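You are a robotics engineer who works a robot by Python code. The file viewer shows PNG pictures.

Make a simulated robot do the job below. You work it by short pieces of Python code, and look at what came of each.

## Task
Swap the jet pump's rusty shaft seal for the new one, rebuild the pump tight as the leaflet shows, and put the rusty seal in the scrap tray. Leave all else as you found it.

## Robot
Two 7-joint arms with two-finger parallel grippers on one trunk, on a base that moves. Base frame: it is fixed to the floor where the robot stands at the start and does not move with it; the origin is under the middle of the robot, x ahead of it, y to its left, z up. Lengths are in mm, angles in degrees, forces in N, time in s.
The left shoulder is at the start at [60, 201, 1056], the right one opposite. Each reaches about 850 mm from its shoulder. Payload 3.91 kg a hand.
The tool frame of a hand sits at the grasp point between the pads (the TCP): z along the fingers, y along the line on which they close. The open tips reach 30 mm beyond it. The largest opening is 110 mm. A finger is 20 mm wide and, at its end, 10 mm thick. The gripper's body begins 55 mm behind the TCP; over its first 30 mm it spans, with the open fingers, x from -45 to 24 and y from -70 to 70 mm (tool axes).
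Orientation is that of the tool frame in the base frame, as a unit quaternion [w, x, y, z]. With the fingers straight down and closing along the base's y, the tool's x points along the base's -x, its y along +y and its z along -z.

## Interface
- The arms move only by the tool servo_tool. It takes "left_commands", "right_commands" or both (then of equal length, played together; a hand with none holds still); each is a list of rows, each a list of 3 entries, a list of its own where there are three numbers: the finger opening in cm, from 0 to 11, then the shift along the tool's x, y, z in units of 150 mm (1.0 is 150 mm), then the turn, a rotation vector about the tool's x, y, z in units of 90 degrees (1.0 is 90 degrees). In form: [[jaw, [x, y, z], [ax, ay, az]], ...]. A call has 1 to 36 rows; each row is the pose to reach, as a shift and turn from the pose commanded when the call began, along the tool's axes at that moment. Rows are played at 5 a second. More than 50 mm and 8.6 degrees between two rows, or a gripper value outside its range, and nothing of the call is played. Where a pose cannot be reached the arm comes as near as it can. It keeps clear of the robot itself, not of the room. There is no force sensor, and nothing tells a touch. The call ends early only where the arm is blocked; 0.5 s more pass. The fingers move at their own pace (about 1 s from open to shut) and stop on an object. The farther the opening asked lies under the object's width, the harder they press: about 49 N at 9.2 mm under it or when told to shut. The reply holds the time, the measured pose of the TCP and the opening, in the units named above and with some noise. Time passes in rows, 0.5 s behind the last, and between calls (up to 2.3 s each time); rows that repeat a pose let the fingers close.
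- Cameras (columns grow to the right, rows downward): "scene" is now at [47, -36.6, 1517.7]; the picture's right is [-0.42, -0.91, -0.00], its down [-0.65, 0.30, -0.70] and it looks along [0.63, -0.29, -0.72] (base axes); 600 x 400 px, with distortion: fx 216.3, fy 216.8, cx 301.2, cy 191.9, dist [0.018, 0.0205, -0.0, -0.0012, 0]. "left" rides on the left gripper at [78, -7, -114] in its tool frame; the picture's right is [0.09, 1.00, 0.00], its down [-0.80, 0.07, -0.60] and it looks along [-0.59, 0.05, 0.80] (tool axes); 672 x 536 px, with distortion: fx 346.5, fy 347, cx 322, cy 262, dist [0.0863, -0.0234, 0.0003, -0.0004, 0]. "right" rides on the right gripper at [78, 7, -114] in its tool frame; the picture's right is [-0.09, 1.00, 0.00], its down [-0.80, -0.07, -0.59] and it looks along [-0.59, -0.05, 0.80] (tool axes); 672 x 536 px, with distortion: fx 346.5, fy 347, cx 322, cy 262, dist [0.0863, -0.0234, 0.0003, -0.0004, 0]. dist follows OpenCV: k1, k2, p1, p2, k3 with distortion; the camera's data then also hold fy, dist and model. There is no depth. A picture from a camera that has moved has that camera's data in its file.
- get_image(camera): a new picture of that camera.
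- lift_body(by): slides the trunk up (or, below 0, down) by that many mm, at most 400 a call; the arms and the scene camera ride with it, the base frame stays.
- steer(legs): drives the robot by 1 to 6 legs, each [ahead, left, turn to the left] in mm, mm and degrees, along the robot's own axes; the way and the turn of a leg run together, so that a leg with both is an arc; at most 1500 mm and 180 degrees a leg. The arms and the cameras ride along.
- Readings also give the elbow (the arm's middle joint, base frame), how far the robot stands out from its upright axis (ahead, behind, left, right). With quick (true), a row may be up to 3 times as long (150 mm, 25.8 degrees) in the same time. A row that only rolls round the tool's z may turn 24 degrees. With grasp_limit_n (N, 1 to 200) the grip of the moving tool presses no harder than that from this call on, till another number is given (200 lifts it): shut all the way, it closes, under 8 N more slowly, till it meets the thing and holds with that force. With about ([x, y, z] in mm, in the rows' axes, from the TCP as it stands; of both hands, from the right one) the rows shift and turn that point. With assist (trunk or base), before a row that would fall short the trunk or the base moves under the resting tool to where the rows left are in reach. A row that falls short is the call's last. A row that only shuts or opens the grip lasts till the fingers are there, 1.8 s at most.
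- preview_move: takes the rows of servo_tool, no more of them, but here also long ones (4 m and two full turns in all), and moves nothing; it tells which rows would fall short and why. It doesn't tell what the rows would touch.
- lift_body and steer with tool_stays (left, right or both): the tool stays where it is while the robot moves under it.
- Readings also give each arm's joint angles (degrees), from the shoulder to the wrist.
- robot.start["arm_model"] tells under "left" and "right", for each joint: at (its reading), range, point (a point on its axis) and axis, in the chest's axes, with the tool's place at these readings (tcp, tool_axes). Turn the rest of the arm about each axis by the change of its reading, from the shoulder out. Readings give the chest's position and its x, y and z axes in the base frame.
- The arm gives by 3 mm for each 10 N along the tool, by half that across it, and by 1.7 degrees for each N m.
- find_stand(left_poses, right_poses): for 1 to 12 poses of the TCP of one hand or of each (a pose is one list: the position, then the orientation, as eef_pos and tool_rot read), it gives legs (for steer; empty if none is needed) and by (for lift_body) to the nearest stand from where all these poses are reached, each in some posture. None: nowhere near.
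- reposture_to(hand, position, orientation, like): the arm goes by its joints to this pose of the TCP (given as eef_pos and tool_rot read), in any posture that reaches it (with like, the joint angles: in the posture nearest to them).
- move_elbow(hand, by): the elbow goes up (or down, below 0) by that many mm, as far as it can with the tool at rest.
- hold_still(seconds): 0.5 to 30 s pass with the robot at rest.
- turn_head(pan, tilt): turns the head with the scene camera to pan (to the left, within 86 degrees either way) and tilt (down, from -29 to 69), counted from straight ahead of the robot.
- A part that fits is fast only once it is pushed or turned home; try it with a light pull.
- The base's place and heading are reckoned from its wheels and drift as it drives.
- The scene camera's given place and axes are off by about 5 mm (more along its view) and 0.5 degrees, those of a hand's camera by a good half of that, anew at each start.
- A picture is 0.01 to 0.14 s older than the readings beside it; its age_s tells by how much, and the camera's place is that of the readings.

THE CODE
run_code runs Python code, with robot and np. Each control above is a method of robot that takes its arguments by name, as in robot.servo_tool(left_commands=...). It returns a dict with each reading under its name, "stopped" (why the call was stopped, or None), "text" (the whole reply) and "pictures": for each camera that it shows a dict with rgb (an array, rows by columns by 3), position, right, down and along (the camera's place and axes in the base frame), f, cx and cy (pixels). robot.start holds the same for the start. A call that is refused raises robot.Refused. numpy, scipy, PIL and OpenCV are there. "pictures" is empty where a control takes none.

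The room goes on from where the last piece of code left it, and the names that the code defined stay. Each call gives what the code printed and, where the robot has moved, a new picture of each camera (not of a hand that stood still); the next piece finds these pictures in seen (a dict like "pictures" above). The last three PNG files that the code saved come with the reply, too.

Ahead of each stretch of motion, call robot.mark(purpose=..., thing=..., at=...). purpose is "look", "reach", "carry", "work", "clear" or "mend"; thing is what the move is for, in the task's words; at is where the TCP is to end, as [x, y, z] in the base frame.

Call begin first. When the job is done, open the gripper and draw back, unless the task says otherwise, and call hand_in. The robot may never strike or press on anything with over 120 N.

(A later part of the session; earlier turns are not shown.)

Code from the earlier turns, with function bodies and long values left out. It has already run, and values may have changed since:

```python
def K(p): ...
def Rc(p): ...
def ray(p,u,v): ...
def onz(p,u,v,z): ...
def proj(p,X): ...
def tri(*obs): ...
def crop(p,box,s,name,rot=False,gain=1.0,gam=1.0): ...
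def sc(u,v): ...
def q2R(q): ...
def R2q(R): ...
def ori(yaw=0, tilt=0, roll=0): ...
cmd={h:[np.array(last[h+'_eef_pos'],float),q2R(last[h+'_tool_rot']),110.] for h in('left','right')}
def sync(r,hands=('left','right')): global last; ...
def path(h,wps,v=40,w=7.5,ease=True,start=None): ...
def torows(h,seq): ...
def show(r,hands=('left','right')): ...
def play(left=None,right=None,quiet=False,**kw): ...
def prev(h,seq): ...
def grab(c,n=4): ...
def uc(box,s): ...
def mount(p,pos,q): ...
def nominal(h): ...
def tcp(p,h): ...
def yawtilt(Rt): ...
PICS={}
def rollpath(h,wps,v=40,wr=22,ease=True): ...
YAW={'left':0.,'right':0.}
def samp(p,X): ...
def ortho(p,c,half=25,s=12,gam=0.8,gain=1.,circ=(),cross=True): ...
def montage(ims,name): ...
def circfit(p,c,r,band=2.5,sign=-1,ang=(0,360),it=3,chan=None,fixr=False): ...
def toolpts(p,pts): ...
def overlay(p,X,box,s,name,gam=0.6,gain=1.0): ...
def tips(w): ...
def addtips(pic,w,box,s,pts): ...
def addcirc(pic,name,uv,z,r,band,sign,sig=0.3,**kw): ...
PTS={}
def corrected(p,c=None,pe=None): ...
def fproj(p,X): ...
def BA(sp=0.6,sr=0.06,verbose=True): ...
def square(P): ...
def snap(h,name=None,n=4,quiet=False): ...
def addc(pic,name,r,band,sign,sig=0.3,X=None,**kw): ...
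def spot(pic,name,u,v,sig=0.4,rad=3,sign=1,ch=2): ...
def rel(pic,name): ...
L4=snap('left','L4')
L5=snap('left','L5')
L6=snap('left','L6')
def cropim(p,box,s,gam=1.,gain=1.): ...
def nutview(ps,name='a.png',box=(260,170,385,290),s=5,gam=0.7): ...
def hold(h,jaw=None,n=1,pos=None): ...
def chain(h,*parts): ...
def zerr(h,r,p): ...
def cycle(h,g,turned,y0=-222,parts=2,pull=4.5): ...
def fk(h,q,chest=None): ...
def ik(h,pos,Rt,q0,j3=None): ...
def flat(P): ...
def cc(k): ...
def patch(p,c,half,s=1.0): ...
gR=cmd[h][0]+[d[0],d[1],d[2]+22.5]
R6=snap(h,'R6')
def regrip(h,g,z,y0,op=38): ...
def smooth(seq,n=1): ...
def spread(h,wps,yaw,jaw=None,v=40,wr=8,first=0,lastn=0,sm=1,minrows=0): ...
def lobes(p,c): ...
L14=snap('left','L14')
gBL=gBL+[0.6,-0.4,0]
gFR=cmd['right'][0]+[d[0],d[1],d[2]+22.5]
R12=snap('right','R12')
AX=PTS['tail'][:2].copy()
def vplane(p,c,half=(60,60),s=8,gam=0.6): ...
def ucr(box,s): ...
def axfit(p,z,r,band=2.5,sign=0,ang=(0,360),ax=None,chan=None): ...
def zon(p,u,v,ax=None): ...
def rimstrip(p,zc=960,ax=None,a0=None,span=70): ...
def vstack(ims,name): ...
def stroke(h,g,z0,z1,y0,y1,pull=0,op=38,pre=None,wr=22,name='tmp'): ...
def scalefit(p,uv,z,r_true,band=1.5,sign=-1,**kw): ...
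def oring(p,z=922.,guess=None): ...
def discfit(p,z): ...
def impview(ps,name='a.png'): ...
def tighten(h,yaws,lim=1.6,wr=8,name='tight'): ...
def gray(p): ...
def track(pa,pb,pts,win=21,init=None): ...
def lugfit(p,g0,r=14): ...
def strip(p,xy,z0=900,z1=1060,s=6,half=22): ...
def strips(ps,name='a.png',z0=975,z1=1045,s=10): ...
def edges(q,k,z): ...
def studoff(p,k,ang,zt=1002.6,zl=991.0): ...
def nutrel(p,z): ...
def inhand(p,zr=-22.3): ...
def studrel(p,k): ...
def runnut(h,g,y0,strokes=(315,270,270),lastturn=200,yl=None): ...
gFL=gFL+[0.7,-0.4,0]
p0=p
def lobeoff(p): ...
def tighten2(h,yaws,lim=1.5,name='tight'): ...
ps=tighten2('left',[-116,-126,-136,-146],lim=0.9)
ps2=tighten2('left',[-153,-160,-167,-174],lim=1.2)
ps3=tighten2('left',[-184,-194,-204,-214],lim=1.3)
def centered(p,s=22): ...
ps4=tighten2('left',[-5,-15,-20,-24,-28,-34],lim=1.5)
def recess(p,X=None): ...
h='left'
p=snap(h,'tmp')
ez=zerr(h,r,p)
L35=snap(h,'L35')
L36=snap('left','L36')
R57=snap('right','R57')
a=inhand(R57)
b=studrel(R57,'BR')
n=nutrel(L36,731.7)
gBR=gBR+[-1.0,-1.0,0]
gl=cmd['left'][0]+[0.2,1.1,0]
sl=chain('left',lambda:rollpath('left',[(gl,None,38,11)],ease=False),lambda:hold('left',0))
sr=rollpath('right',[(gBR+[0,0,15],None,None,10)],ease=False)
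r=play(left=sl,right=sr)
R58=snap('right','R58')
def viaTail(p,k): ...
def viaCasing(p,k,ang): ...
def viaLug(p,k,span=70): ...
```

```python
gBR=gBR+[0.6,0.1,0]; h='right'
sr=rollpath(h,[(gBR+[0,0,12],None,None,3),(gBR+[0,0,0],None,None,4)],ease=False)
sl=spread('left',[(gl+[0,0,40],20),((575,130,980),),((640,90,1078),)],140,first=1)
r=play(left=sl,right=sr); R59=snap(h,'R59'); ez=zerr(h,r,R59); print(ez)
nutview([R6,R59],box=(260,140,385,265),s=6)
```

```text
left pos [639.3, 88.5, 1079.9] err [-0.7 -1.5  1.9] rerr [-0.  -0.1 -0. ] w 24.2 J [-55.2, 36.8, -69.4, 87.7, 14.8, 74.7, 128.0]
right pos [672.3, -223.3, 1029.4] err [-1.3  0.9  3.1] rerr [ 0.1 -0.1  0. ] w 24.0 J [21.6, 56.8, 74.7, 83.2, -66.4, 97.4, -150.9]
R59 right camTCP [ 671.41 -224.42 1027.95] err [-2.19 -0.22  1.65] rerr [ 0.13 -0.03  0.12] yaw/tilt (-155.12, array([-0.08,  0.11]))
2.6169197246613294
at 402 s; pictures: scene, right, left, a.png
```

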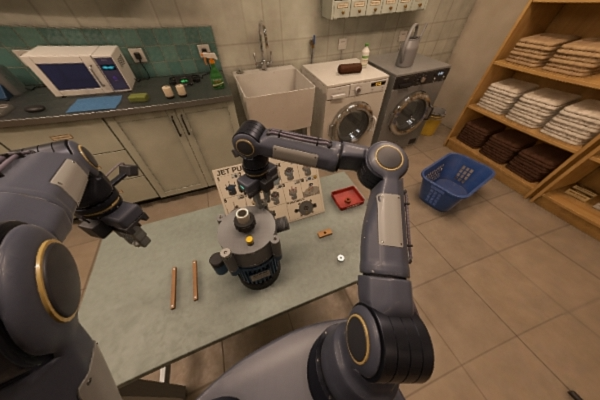

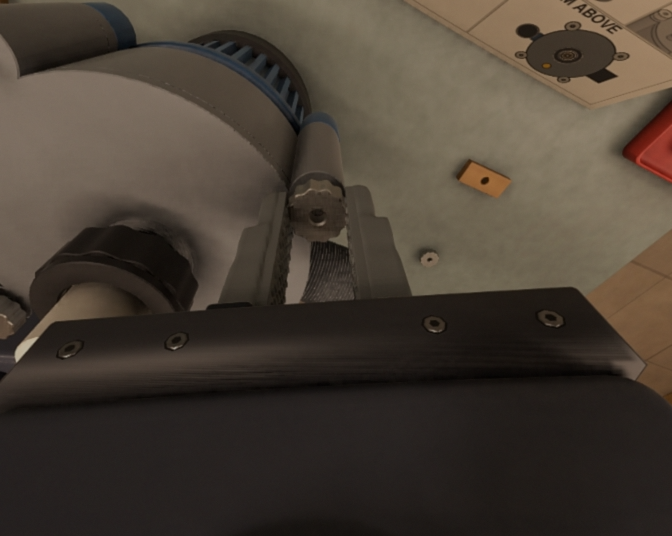

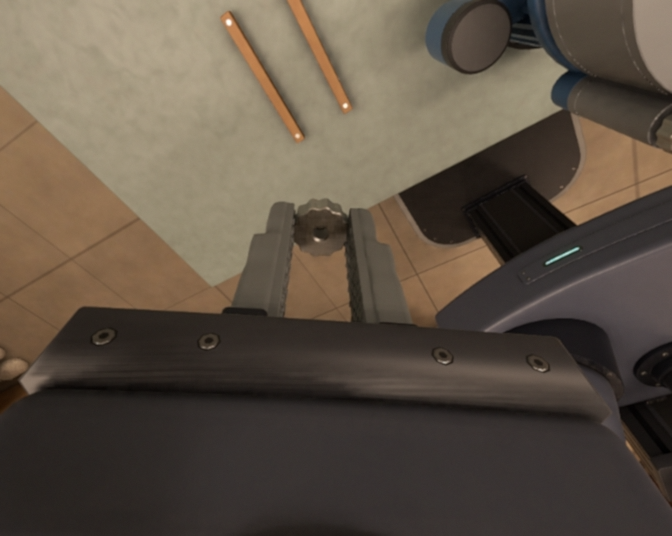

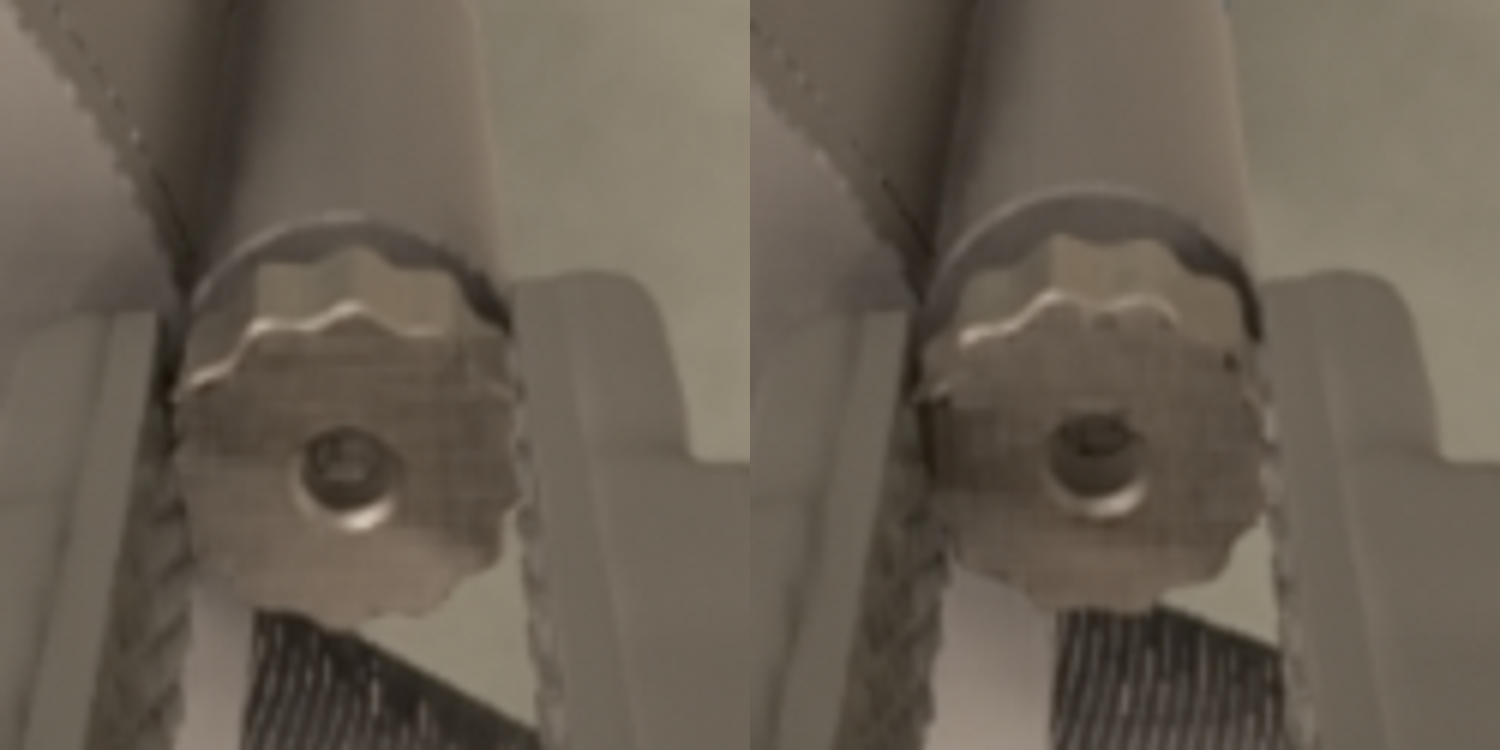

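```python
robot.mark(purpose='work',thing='thumb nut (back right)',at=gBR.tolist())
gBR=gBR+[0,0.3,0]
def runnut(h,g,y0,strokes=(315,315,315),lastturn=195):
    r=play(**{h:rollpath(h,[(g+[0,0,-0.8],y0-strokes[0],None)],wr=21)},quiet=True)
    r=play(**{h:rollpath(h,[(g+[0,0,6.0],None,None,4)],ease=False)},quiet=True); p=snap(h,'tmp',quiet=True); ez=zerr(h,r,p)
    print('pull',round(ez,1),r[h+'_eef_pos'],r[h+'_gripper_width'],r[h+'_joint angles'])
    if ez>-2: print('NOT CAUGHT'); return None
    t=strokes[0]; y=y0-strokes[0]
    for k,s in enumerate(list(strokes[1:])+[lastturn]):
        ys=y+45*np.floor((y0-y)/45+1e-6)
        r,p,ez=stroke(h,g,(1080-t)/360,max(0,(1080-t-s)/360)-0.3,ys,ys-s,name='run'); t+=s; y=ys-s
        if p is None: return None
    print('turned',t,'yaw',y); return p
p=runnut('right',gBR,205)
if p is not None:
    y=YAW['right']; psR=tighten2('right',[y-40,y-70,y-100],lim=1.45)
    nutview([p]+psR,box=(280,170,355,255),s=5)
```

```text
pull -4.5 [673.9, -224.9, 1028.0] 24.0 [-4.7, 35.5, 20.7, 83.3, -31.9, 74.2, 144.4]
stroke 205.0 -110.0 w 24.0 24.0 J7 -151.3 145.0 [674.7, -224.3, 1026.8] [ 674.6 -224.2 1025.7] ez -0.8 rerr [0.3 0.2 0.4] None
stroke 205.0 -110.0 w 24.0 24.0 J7 -151.3 144.7 [674.7, -224.4, 1026.4] [ 674.  -223.4 1027.5] ez 0.4 rerr [0.1 0.3 0.2] None
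stroke 205.0 10.0 w 24.0 24.0 J7 -150.9 33.5 [673.7, -223.2, 1026.3] [ 674.2 -224.8 1024.9] ez -0.2 rerr [-0.1  0.  -0.4] None
turned 1140 yaw 10.0
-30.0 lag 0.49 w 24.0 J7 70.4 [673.9, -223.5, 1026.2] None
-60.0 lag 0.79 w 24.1 J7 98.2 [673.6, -223.6, 1026.2] None
-90.0 lag 1.41 w 24.2 J7 124.9 [673.4, -223.4, 1026.2] None
at 434 s; pictures: scene, right, a.png
```

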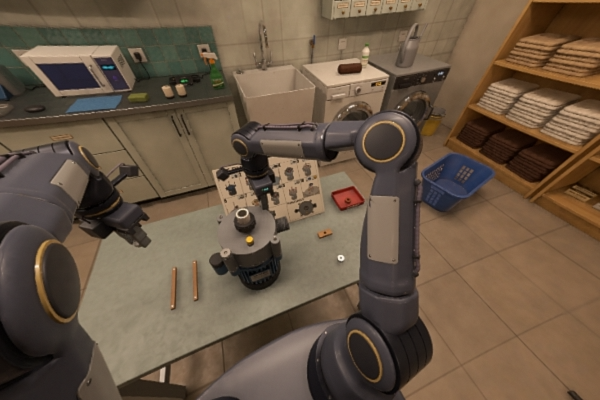

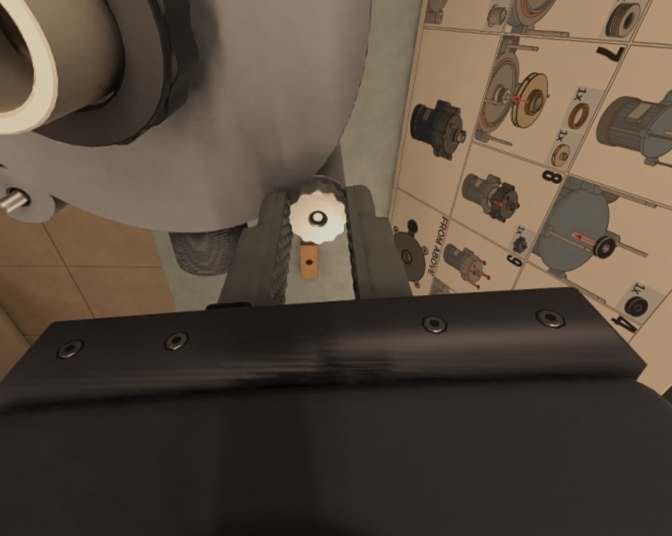

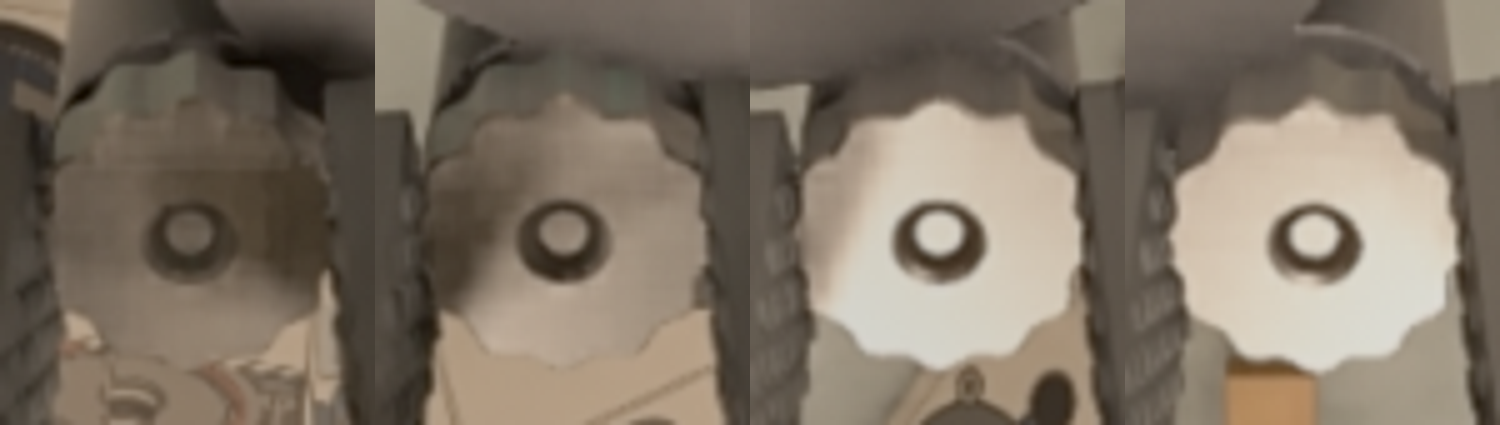

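```python
print([recess(q) for q in psR])
h='right'
robot.mark(purpose='clear',thing='thumb nut (back right)',at=(gBR+[0,0,35]).tolist())
r=play(right=chain(h,lambda:rollpath(h,[(gBR,-88.8,None)],ease=False),lambda:hold(h,44),lambda:rollpath(h,[(gBR+[0,0,32],None,None,16)],ease=False)),quiet=True); R60=snap(h,'R60')
robot.mark(purpose='carry',thing='thumb nut (back left)',at=gBL.tolist())
sr=spread('right',[((640,-320,1050),),((535,-440,960),),((515,-450,830),),((515,-450,795),25)],60)
gB2=np.array([682.3,-91.5,1026.5])
sl=chain('left',lambda:hold('left',n=5),lambda:spread('left',[(gB2+[0,12,54],22),(gB2+[0,0,52],10)],145))
print(len(sl),len(sr))
r=play(left=sl,right=sr)
L37=snap('left','L37');R61=snap('right','R61')
a=inhand(L37);b=studrel(L37,'BL');n=nutrel(R61,731.2);print(a[:3],b[:3],n[:3],viaCasing(L37,'BL',(-50,30)),viaLug(L37,'BL'))
montage([a[3],b[3],b[4],n[3],cropim(R60,(280,140,370,230),4,0.7)],'a.png')
```

```text
[(np.float64(1.77), np.float64(0.03), np.float64(4.12), 0.0, 0.1), (np.float64(1.72), np.float64(0.0), np.float64(4.1), 0.01, 0.01), (np.float64(1.66), np.float64(0.08), np.float64(4.04), 0.1, 0.01)]
R60 right camTCP [ 674.59 -223.49 1057.45] err [ 0.99  0.41 -0.85] rerr [0.23 0.06 0.33] yaw/tilt (-89.13, array([-0.23,  0.05]))
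16 19
left pos [682.8, -93.1, 1077.8] err [ 0.5 -1.6 -0.7] rerr [-0.1  0.   0.2] w 24.2 J [-58.0, 53.9, -60.7, 68.3, 25.4, 82.9, 150.8]
right pos [513.5, -451.3, 795.4] err [-1.5 -1.3  0.4] rerr [-0.2  0.1 -0. ] w 44.0 J [50.9, 38.4, 28.9, 120.7, -71.6, 37.1, -25.4]
L37 left camTCP [ 683.52  -93.95 1077.75] err [ 1.22 -2.45 -0.75] rerr [-0.11  0.05  0.12] yaw/tilt (144.88, array([-0.03, -0.12]))
R61 right camTCP [ 514.9  -453.25  792.7 ] err [-0.1  -3.25 -2.3 ] rerr [-0.23  0.06  0.03] yaw/tilt (59.97, array([-0.22,  0.07]))
(array([-1.02, -0.4 ]), array([-0.69,  0.41]), np.float64(3.4)) (array([  0.62,   1.3 , -86.75]), array([  0.17,   1.01, -86.75]), np.float64(4.54)) (array([  0.62276436,   2.14958793, -61.49869579]), array([  0.53922973,   2.08757471, -61.49869579]), np.float64(3.990660850199756)) (array([  0.7 ,   1.71, -74.18]), 0.06) (array([  0.65,   0.87, -86.75]), 0.1)
at 441 s; pictures: scene, right, left, a.png
```

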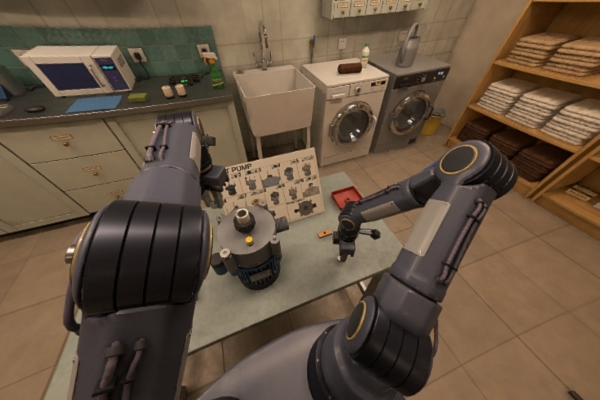

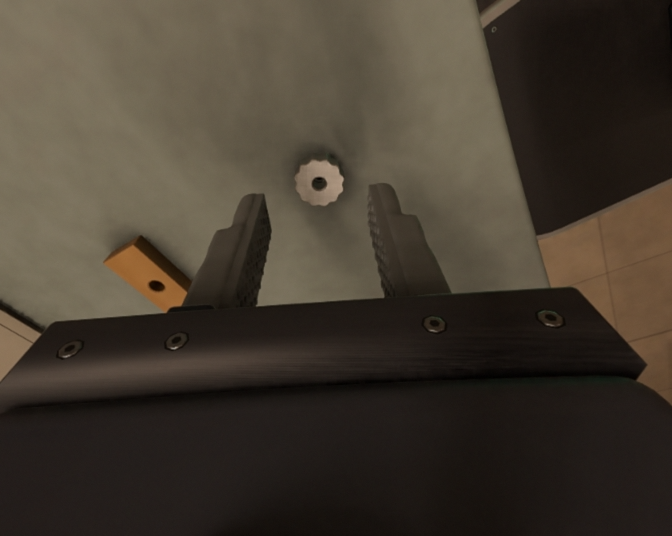

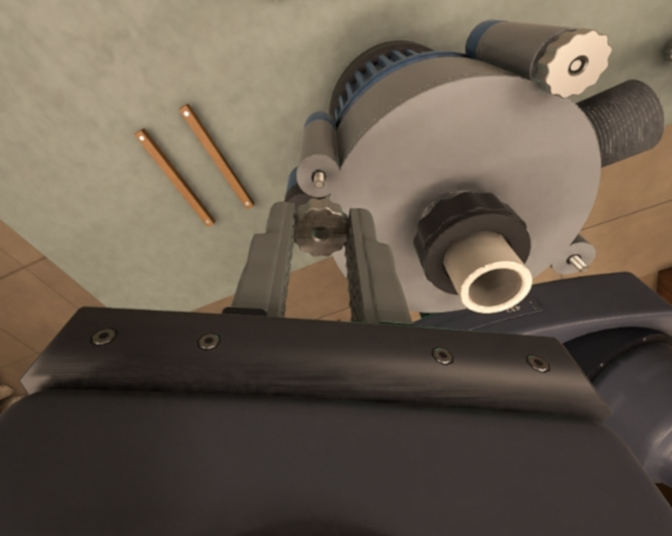

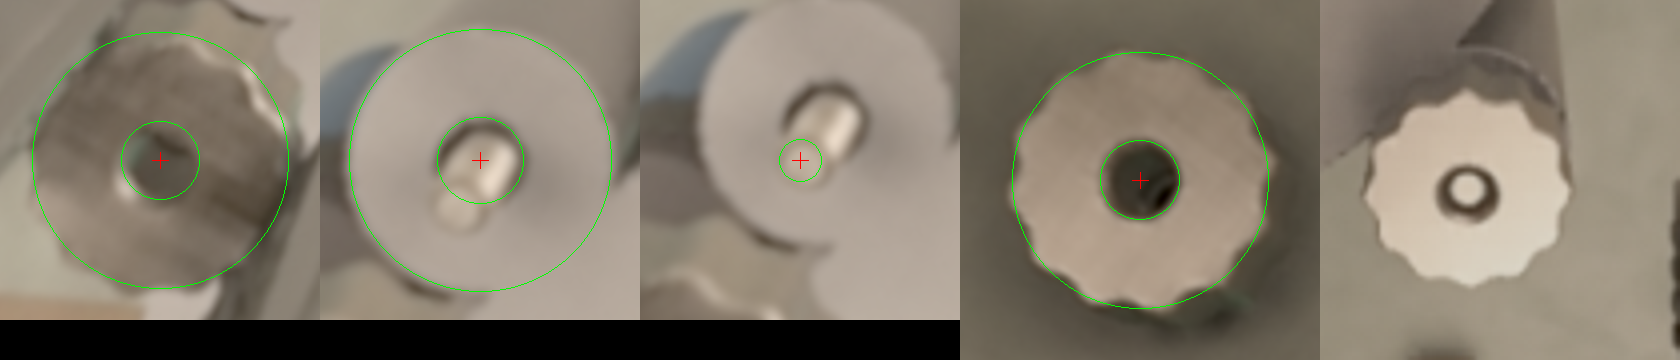

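```python
gB2=gB2+[0.8,0.8,0]
gr=cmd['right'][0]+[0.8,2.3,0]; gr[2]=753.8
sr=chain('right',lambda:rollpath('right',[(gr,90,38,10)],ease=False,wr=8),lambda:hold('right',0))
sl=rollpath('left',[(gB2+[0,0,15],None,None,10)],ease=False)
r=play(left=sl,right=sr); L38=snap('left','L38')
print(viaCasing(L38,'BL',(-50,30)),viaLug(L38,'BL'))
nutview([L14,L38],box=(260,150,385,275),s=6)
```

```text
left pos [684.7, -92.9, 1041.5] err [ 1.6 -2.2  0. ] rerr [-0.  -0.1  0.2] w 24.2 J [-57.3, 55.8, -59.4, 72.5, 26.5, 77.2, 149.5]
right pos [516.8, -447.1, 752.4] err [ 1.   0.6 -1.4] rerr [-0.1 -0.1 -0. ] w 23.8 J [51.4, 46.3, 27.3, 118.7, -82.5, 36.1, -47.4]
L38 left camTCP [ 684.33  -92.67 1041.84] err [ 1.23 -1.97  0.34] rerr [-0.06  0.05  0.19] yaw/tilt (144.81, array([ 0.01, -0.07]))
(array([ -0.85,   1.1 , -38.27]), 0.14) (array([ -0.8 ,   0.44, -50.84]), 0.26)
at 443 s; pictures: scene, right, left, a.png
```

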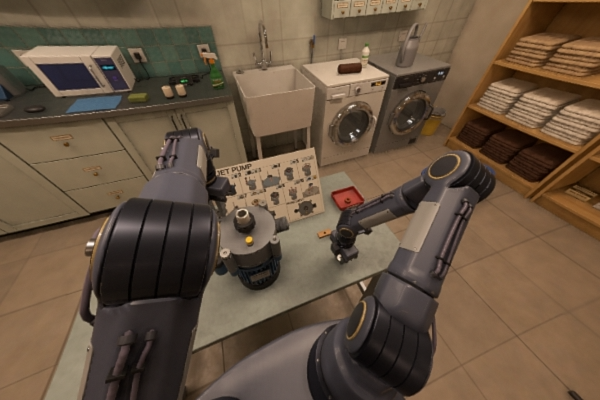

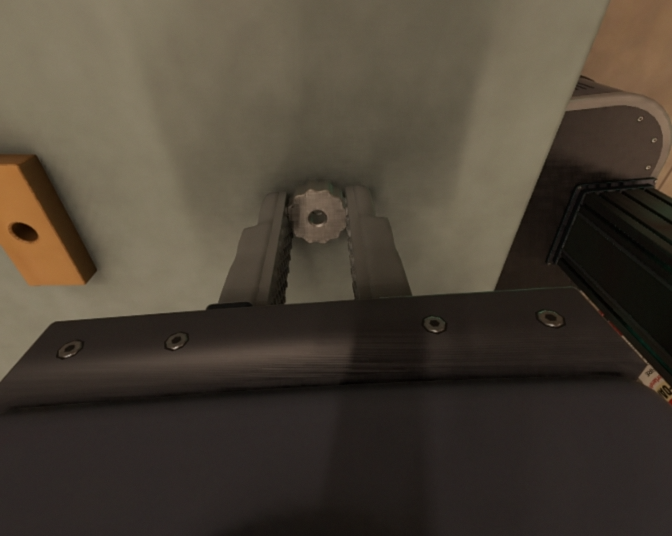

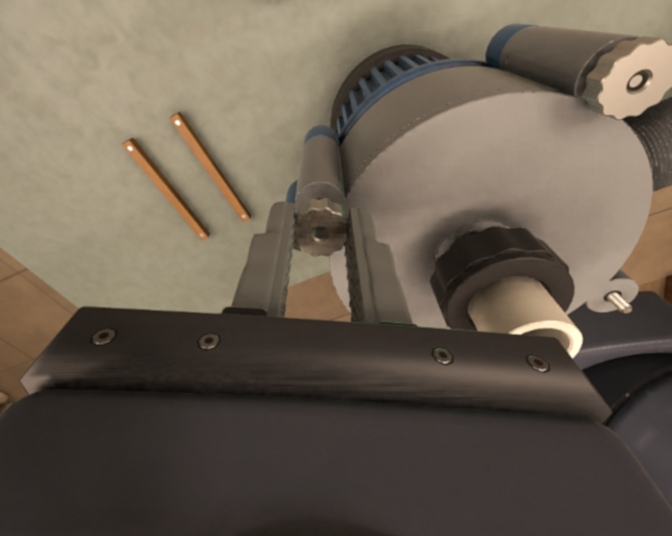

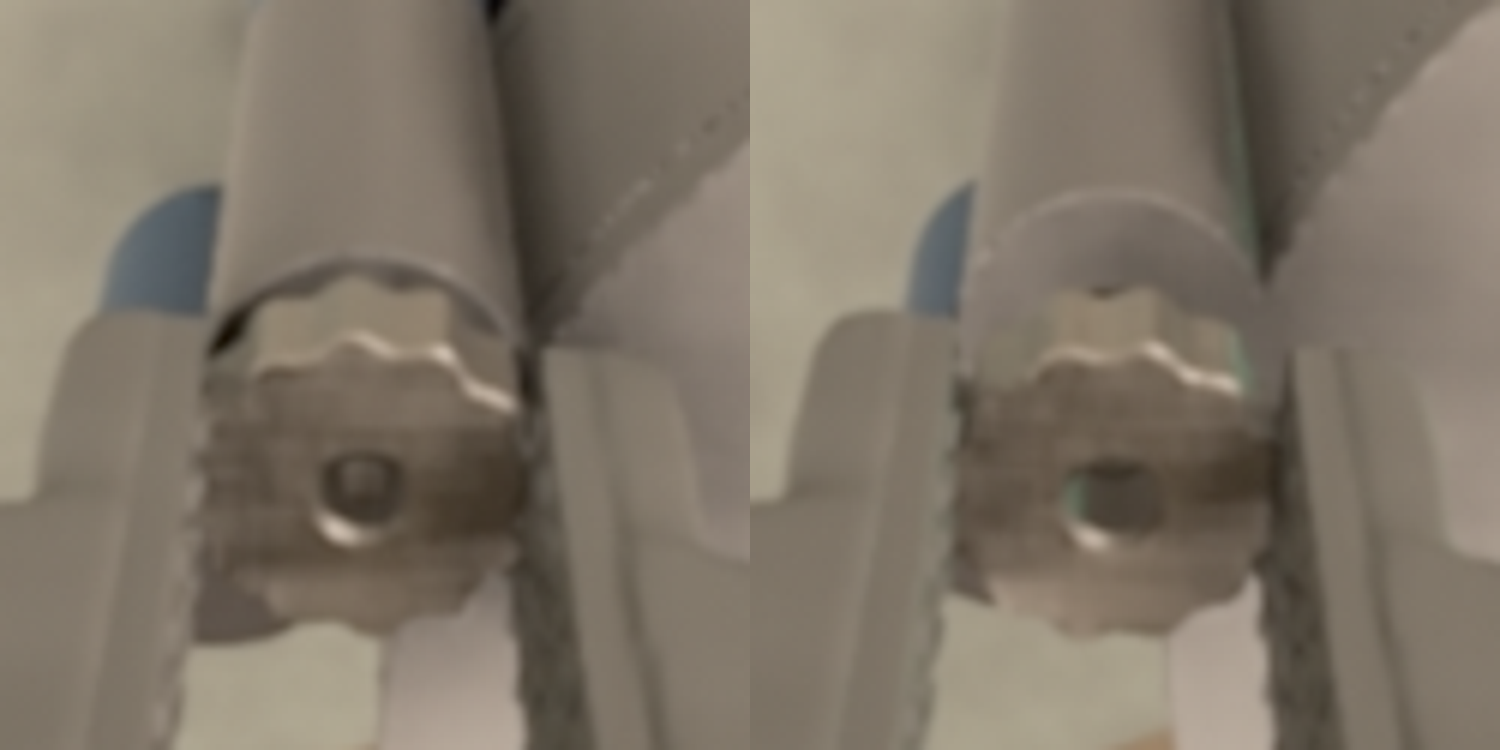

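```python
gB2=gB2+[-0.5,0.2,0]; h='left'
sl=rollpath(h,[(gB2+[0,0,12],None,None,3),(gB2+[0,0,-0.5],None,None,4)],ease=False)
sr=spread('right',[(gr+[0,0,40],20),((545,-420,980),),((565,-380,1060),)],165,first=1)
r=play(left=sl,right=sr); L39=snap(h,'L39'); ez=zerr(h,r,L39); print(ez)
nutview([L14,L39],box=(260,150,385,275),s=6)
```

```text
left pos [683.0, -91.6, 1030.7] err [ 0.4 -1.1  4.7] rerr [-0.1  0.1  0.4] w 24.2 J [-57.2, 56.2, -58.9, 73.8, 26.9, 75.5, 149.1]
right pos [564.4, -381.0, 1057.4] err [-0.6 -1.  -2.6] rerr [ 0.1  0.1 -0.2] w 23.8 J [57.4, 18.4, 71.7, 103.9, -37.7, 78.6, -140.7]
L39 left camTCP [ 683.77  -93.   1029.71] err [ 1.17 -2.5   3.71] rerr [-0.08  0.07  0.23] yaw/tilt (144.77, array([ 0.01, -0.11]))
4.37018198777173
at 446 s; pictures: scene, right, left, a.png
```

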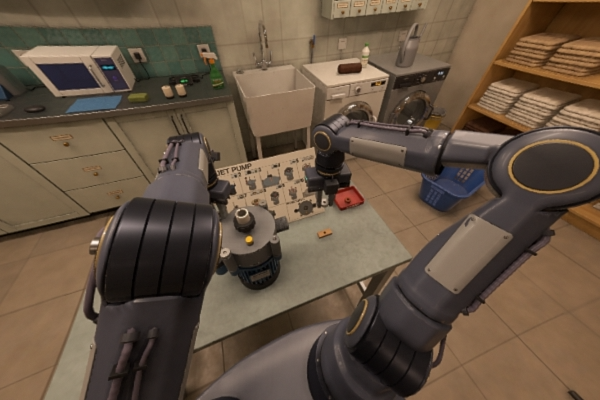

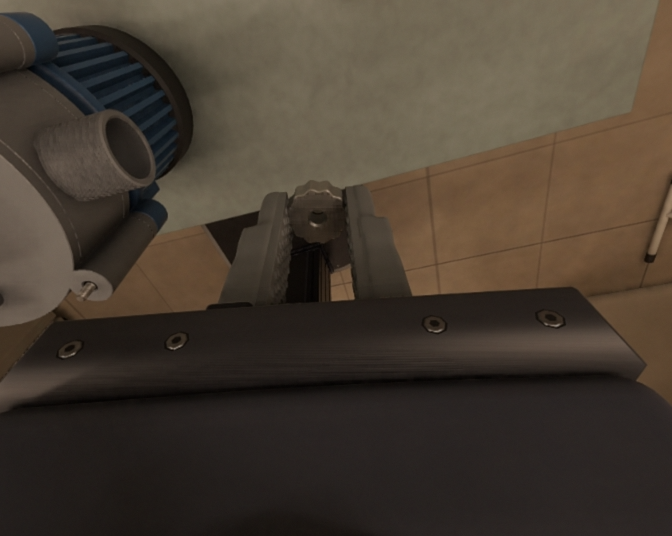

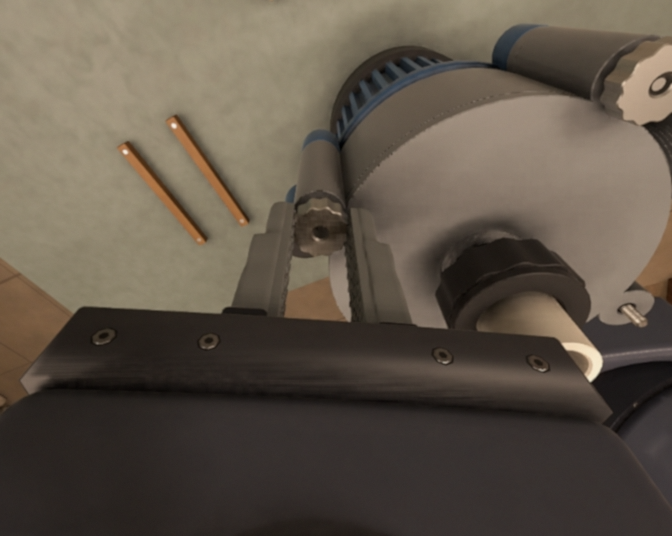

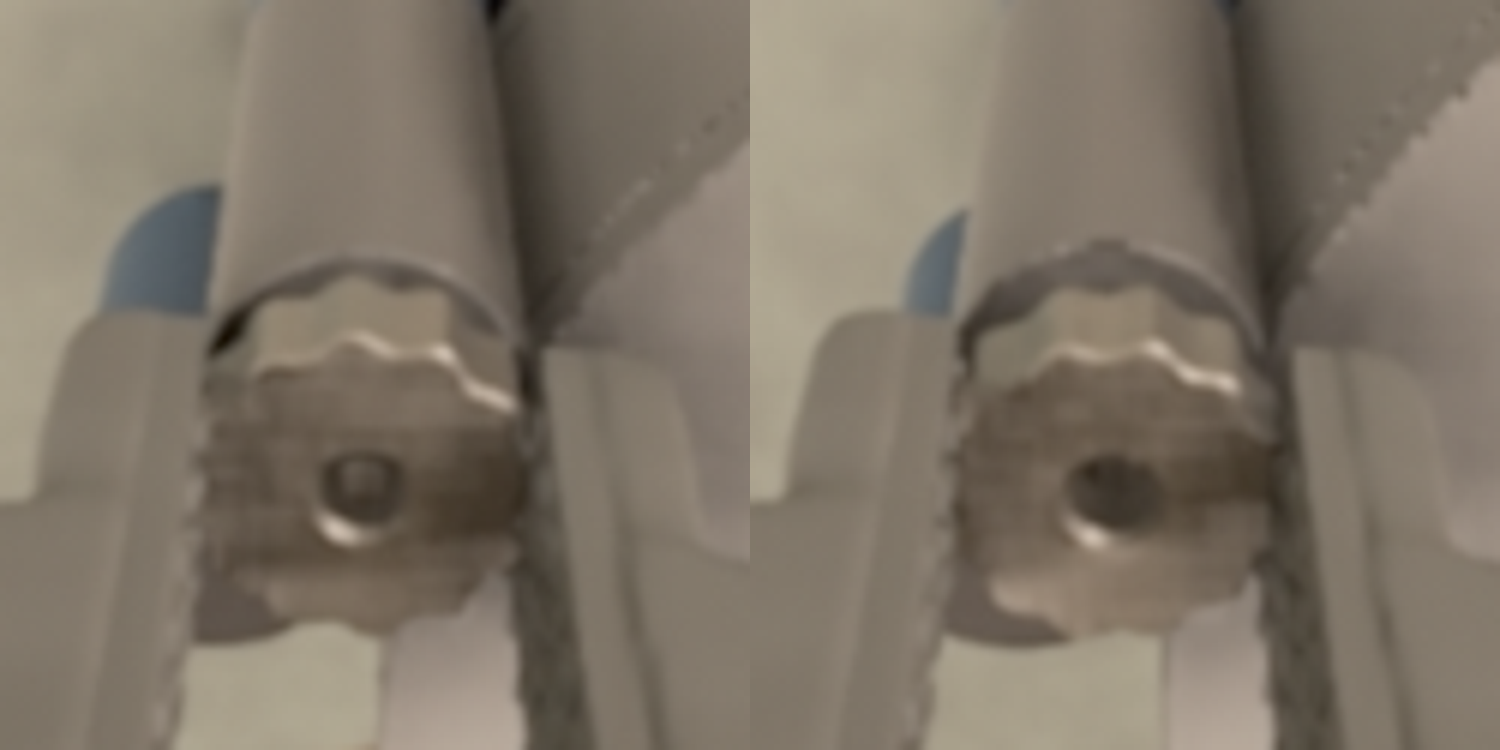

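```python
robot.mark(purpose='work',thing='thumb nut (back left)',at=gB2.tolist())
gB2=gB2+[0,-0.5,0.2]
p=runnut('left',gB2,145,lastturn=260)
if p is not None:
    y=YAW['left']; psL=tighten2('left',[y-22,y-40],lim=1.45)
    nutview([p]+psL,box=(280,185,355,270),s=5); print([recess(q) for q in [p]+psL])
```

```text
pull -4.3 [682.6, -92.3, 1028.9] 24.2 [-19.8, 43.3, 12.4, 74.2, -26.8, 75.2, -130.6]
stroke 145.0 -170.0 w 24.2 24.2 J7 149.5 -130.6 [682.7, -92.1, 1028.1] [ 682.4  -92.6 1028. ] ez 0.4 rerr [-0.  -0.   0.3] None
stroke 145.0 -170.0 w 23.7 24.2 J7 149.8 -131.0 [683.4, -93.3, 1026.7] [ 683.2  -92.5 1026.9] ez 0.0 rerr [-0.1 -0.1  0.4] None
stroke 145.0 -115.0 w 24.2 23.8 J7 150.0 -79.8 [684.1, -92.6, 1026.1] [ 682.8  -92.1 1026.1] ez -0.3 rerr [ 0.1 -0.2 -0.4] None
turned 1205 yaw -115.0
-137.0 lag 0.89 w 24.3 J7 -99.2 [684.1, -92.4, 1026.0] None
-155.0 lag 0.8 w 24.4 J7 -115.5 [684.2, -92.4, 1026.0] None
[(np.float64(1.25), np.float64(0.05), np.float64(3.85), 0.1, 0.01), (np.float64(0.42), np.float64(0.04), np.float64(3.45), 0.1, 0.09), (np.float64(0.48), np.float64(0.08), np.float64(3.38), 0.1, 0.11)]
at 477 s; pictures: scene, left, a.png
```

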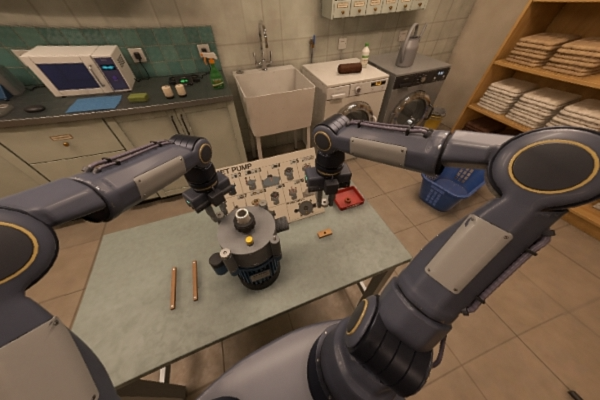

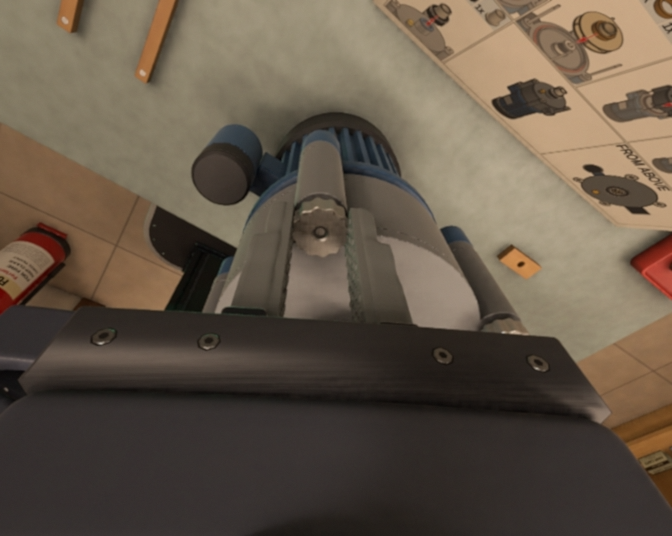

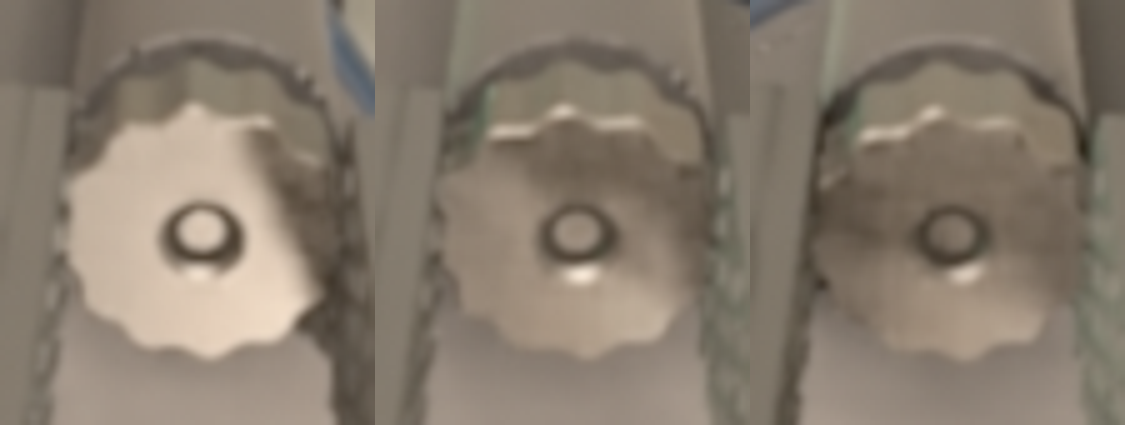

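```python
h='left'
robot.mark(purpose='clear',thing='thumb nut (back left)',at=[540,150,1110])
r=play(left=chain(h,lambda:rollpath(h,[(gB2,-154.2,None)],ease=False),lambda:hold(h,44),lambda:rollpath(h,[(gB2+[0,0,32],None,None,16)],ease=False)),quiet=True); L40=snap(h,'L40')
robot.mark(purpose='carry',thing='thumb nut (front right)',at=gFR.tolist())
sl=spread('left',[((660,0,1090),),((570,110,1110),)],-60,jaw=80)
gF2=np.array([542.6,-213.6,1026.3])
sr=chain('right',lambda:hold('right',n=4),lambda:spread('right',[(gF2+[0,-12,54],22),(gF2+[0,0,52],10)],210))
print(len(sl),len(sr))
r=play(left=sl,right=sr)
R62=snap('right','R62')
a=inhand(R62);b=studrel(R62,'FR');print(a[:3],b[:3],viaCasing(R62,'FR',(170,270)))
montage([a[3],b[3],b[4],cropim(L40,(280,160,370,250),4,0.7)],'a.png')
```

```text
L40 left camTCP [ 682.67  -91.1  1057.86] err [ 0.07 -0.1  -0.84] rerr [-0.08 -0.11  0.19] yaw/tilt (-154.39, array([-0.07, -0.12]))
12 14
left pos [572.2, 109.3, 1109.4] err [ 2.2 -0.7 -0.6] rerr [ 0.1 -0.1  0.3] w 80.2 J [-19.3, 8.2, -8.7, 97.5, -18.7, 78.7, -44.9]
right pos [543.8, -213.4, 1078.2] err [ 1.2  0.2 -0.1] rerr [ 0.4 -0.  -0.1] w 23.8 J [25.8, 31.5, 74.0, 104.1, -42.8, 86.7, -150.2]
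R62 right camTCP [ 544.32 -214.58 1077.48] err [ 1.72 -0.98 -0.82] rerr [ 0.2   0.03 -0.05] yaw/tilt (-149.95, array([-0.07,  0.19]))
(array([-0.03,  0.29]), array([-0.77, -0.21]), np.float64(3.67)) (array([-7.300e-01,  3.000e-02, -8.648e+01]), array([-8.100e-01, -8.000e-02, -8.648e+01]), np.float64(4.61)) (array([ -0.91,  -0.53, -73.88]), 0.12)
at 483 s; pictures: scene, right, left, a.png
```

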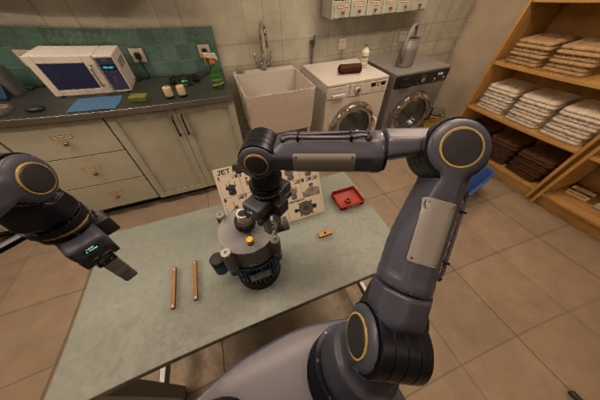

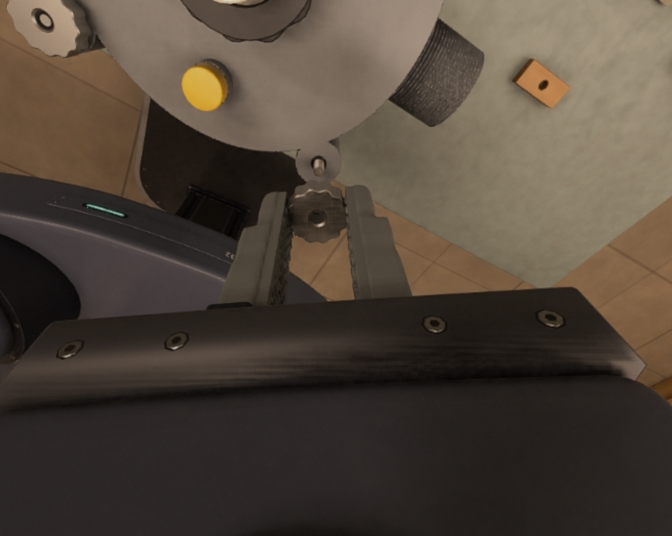

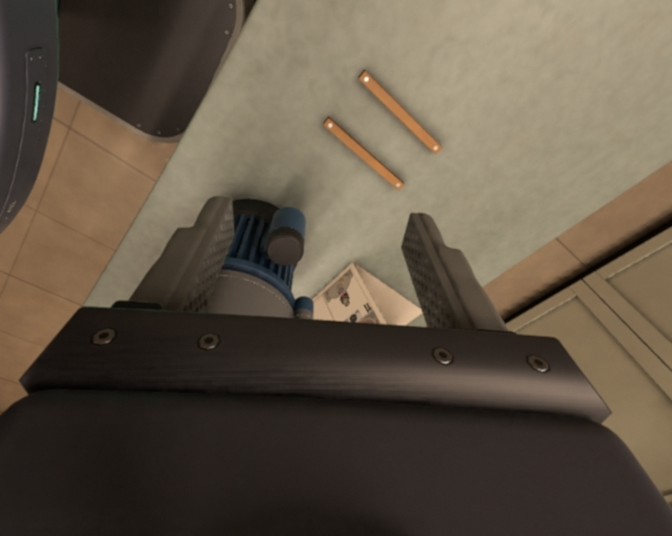

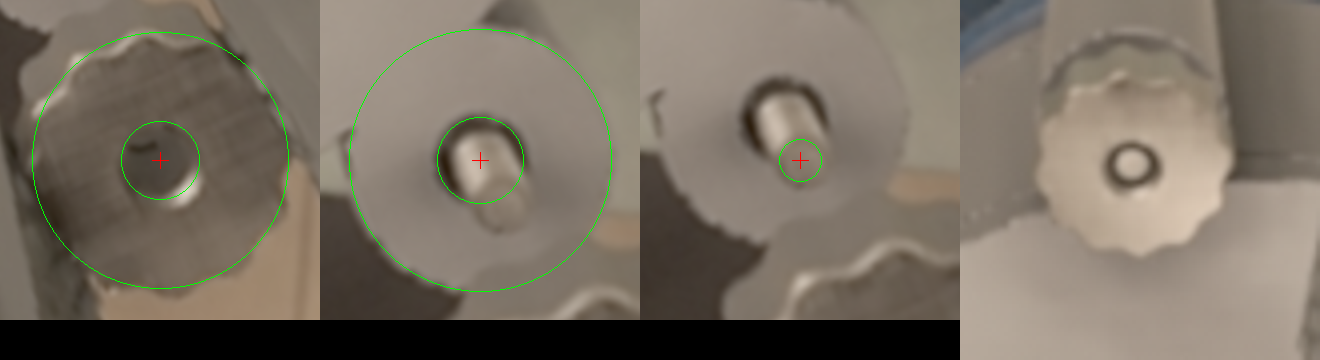

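```python
h='right'; gF2=gF2+[-0.3,-0.1,0]
r=play(right=rollpath(h,[(gF2+[0,0,15],None,None,10)],ease=False),quiet=True); R63=snap(h,'R63')
d=viaCasing(R63,'FR',(170,270))[0][:2]+[0.1,0.4]-[-0.5,0]; print(d)
assert np.linalg.norm(d)<2.5
gF2=gF2+[0.7*d[0],0.7*d[1],0]
r=play(right=rollpath(h,[(gF2+[0,0,12],None,None,3),(gF2+[0,0,-0.5],None,None,4)],ease=False)); R64=snap(h,'R64'); print(zerr(h,r,R64))
nutview([R12,R64],box=(260,140,385,265),s=6)
```

```text
R63 right camTCP [ 542.44 -213.96 1040.99] err [ 0.14 -0.26 -0.31] rerr [ 0.21  0.02 -0.11] yaw/tilt (-149.89, array([-0.08,  0.19]))
[ 0.14 -0.1 ]
right pos [540.3, -214.2, 1027.5] err [-2.1 -0.4  1.7] rerr [ 0.4 -0.2 -0.3] w 23.8 J [26.5, 35.7, 70.9, 110.0, -47.9, 80.6, -146.9]
R64 right camTCP [ 542.96 -215.66 1026.69] err [ 0.56 -1.89  0.89] rerr [ 0.35 -0.18 -0.16] yaw/tilt (-149.84, array([-0.34,  0.22]))
1.4307590690461893
at 485 s; pictures: scene, right, a.png
```

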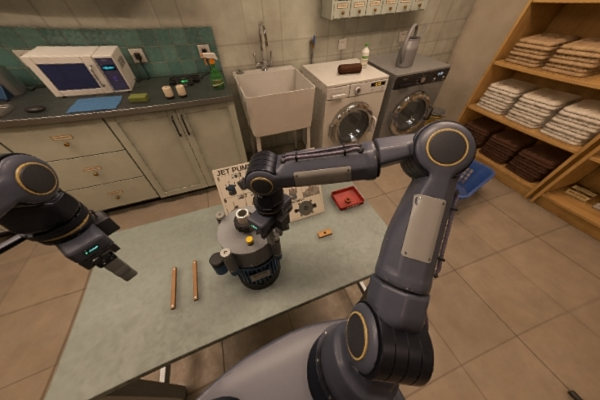

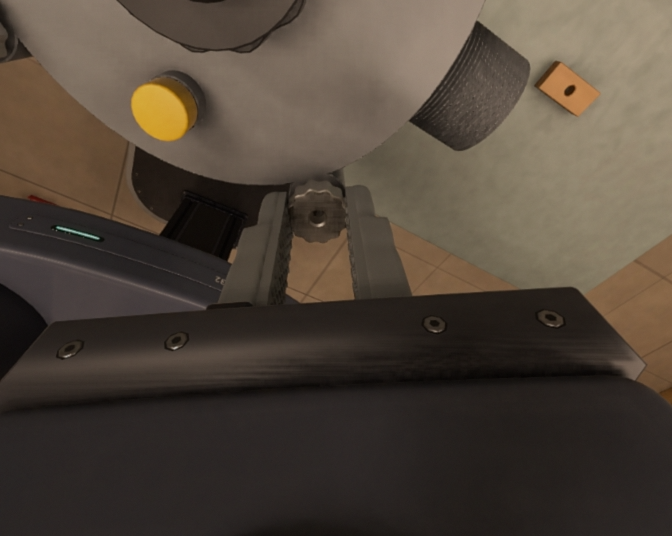

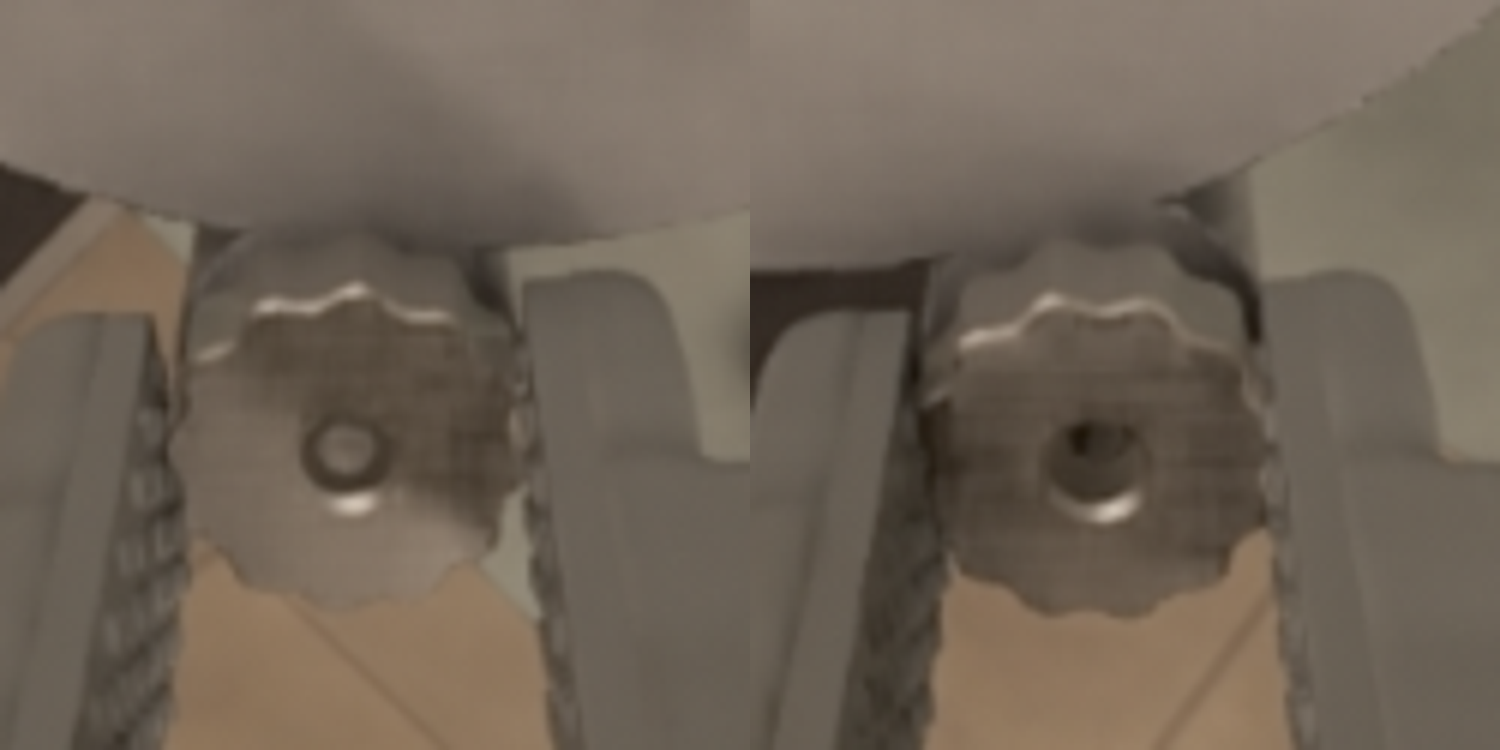

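```python
robot.mark(purpose='work',thing='thumb nut (front right)',at=gF2.tolist())
gF2=gF2+[0,0,-0.5]
p=runnut('right',gF2,210,lastturn=260)
if p is not None:
    y=YAW['right']; psF=tighten2('right',[y-22,y-40],lim=1.45)
    nutview([p]+psF,box=(280,170,355,255),s=5); print([recess(q) for q in [p]+psF])
```

```text
pull -5.1 [542.4, -213.7, 1026.7] 23.8 [-16.8, 17.8, 11.1, 110.2, -23.7, 64.1, 145.0]
stroke 210.0 -105.0 w 23.8 23.8 J7 -147.0 145.2 [542.2, -213.6, 1028.0] [ 542.1 -215.5 1026.1] ez 0.6 rerr [-0.  -0.1  0.1] None
stroke 210.0 -105.0 w 23.8 23.8 J7 -147.5 146.0 [543.5, -214.3, 1025.8] [ 543.1 -213.4 1025. ] ez -0.3 rerr [-0.1 -0.1  0.4] None
stroke 210.0 -50.0 w 23.9 23.9 J7 -147.2 92.1 [543.0, -213.7, 1025.6] [ 541.4 -213.6 1024.8] ez -0.2 rerr [ 0.3  0.3 -0.7] None
turned 1205 yaw -50.0
-72.0 lag 0.96 w 23.9 J7 112.7 [543.2, -213.7, 1025.6] None
-90.0 lag 1.18 w 24.0 J7 129.6 [543.3, -213.6, 1025.6] None
[(np.float64(1.78), np.float64(0.03), np.float64(4.12), 0.01, 0.03), (np.float64(1.8), np.float64(-0.01), np.float64(4.13), 0.02, 0.0), (np.float64(1.59), np.float64(0.07), np.float64(4.07), 0.09, 0.0)]
at 516 s; pictures: scene, right, a.png
```

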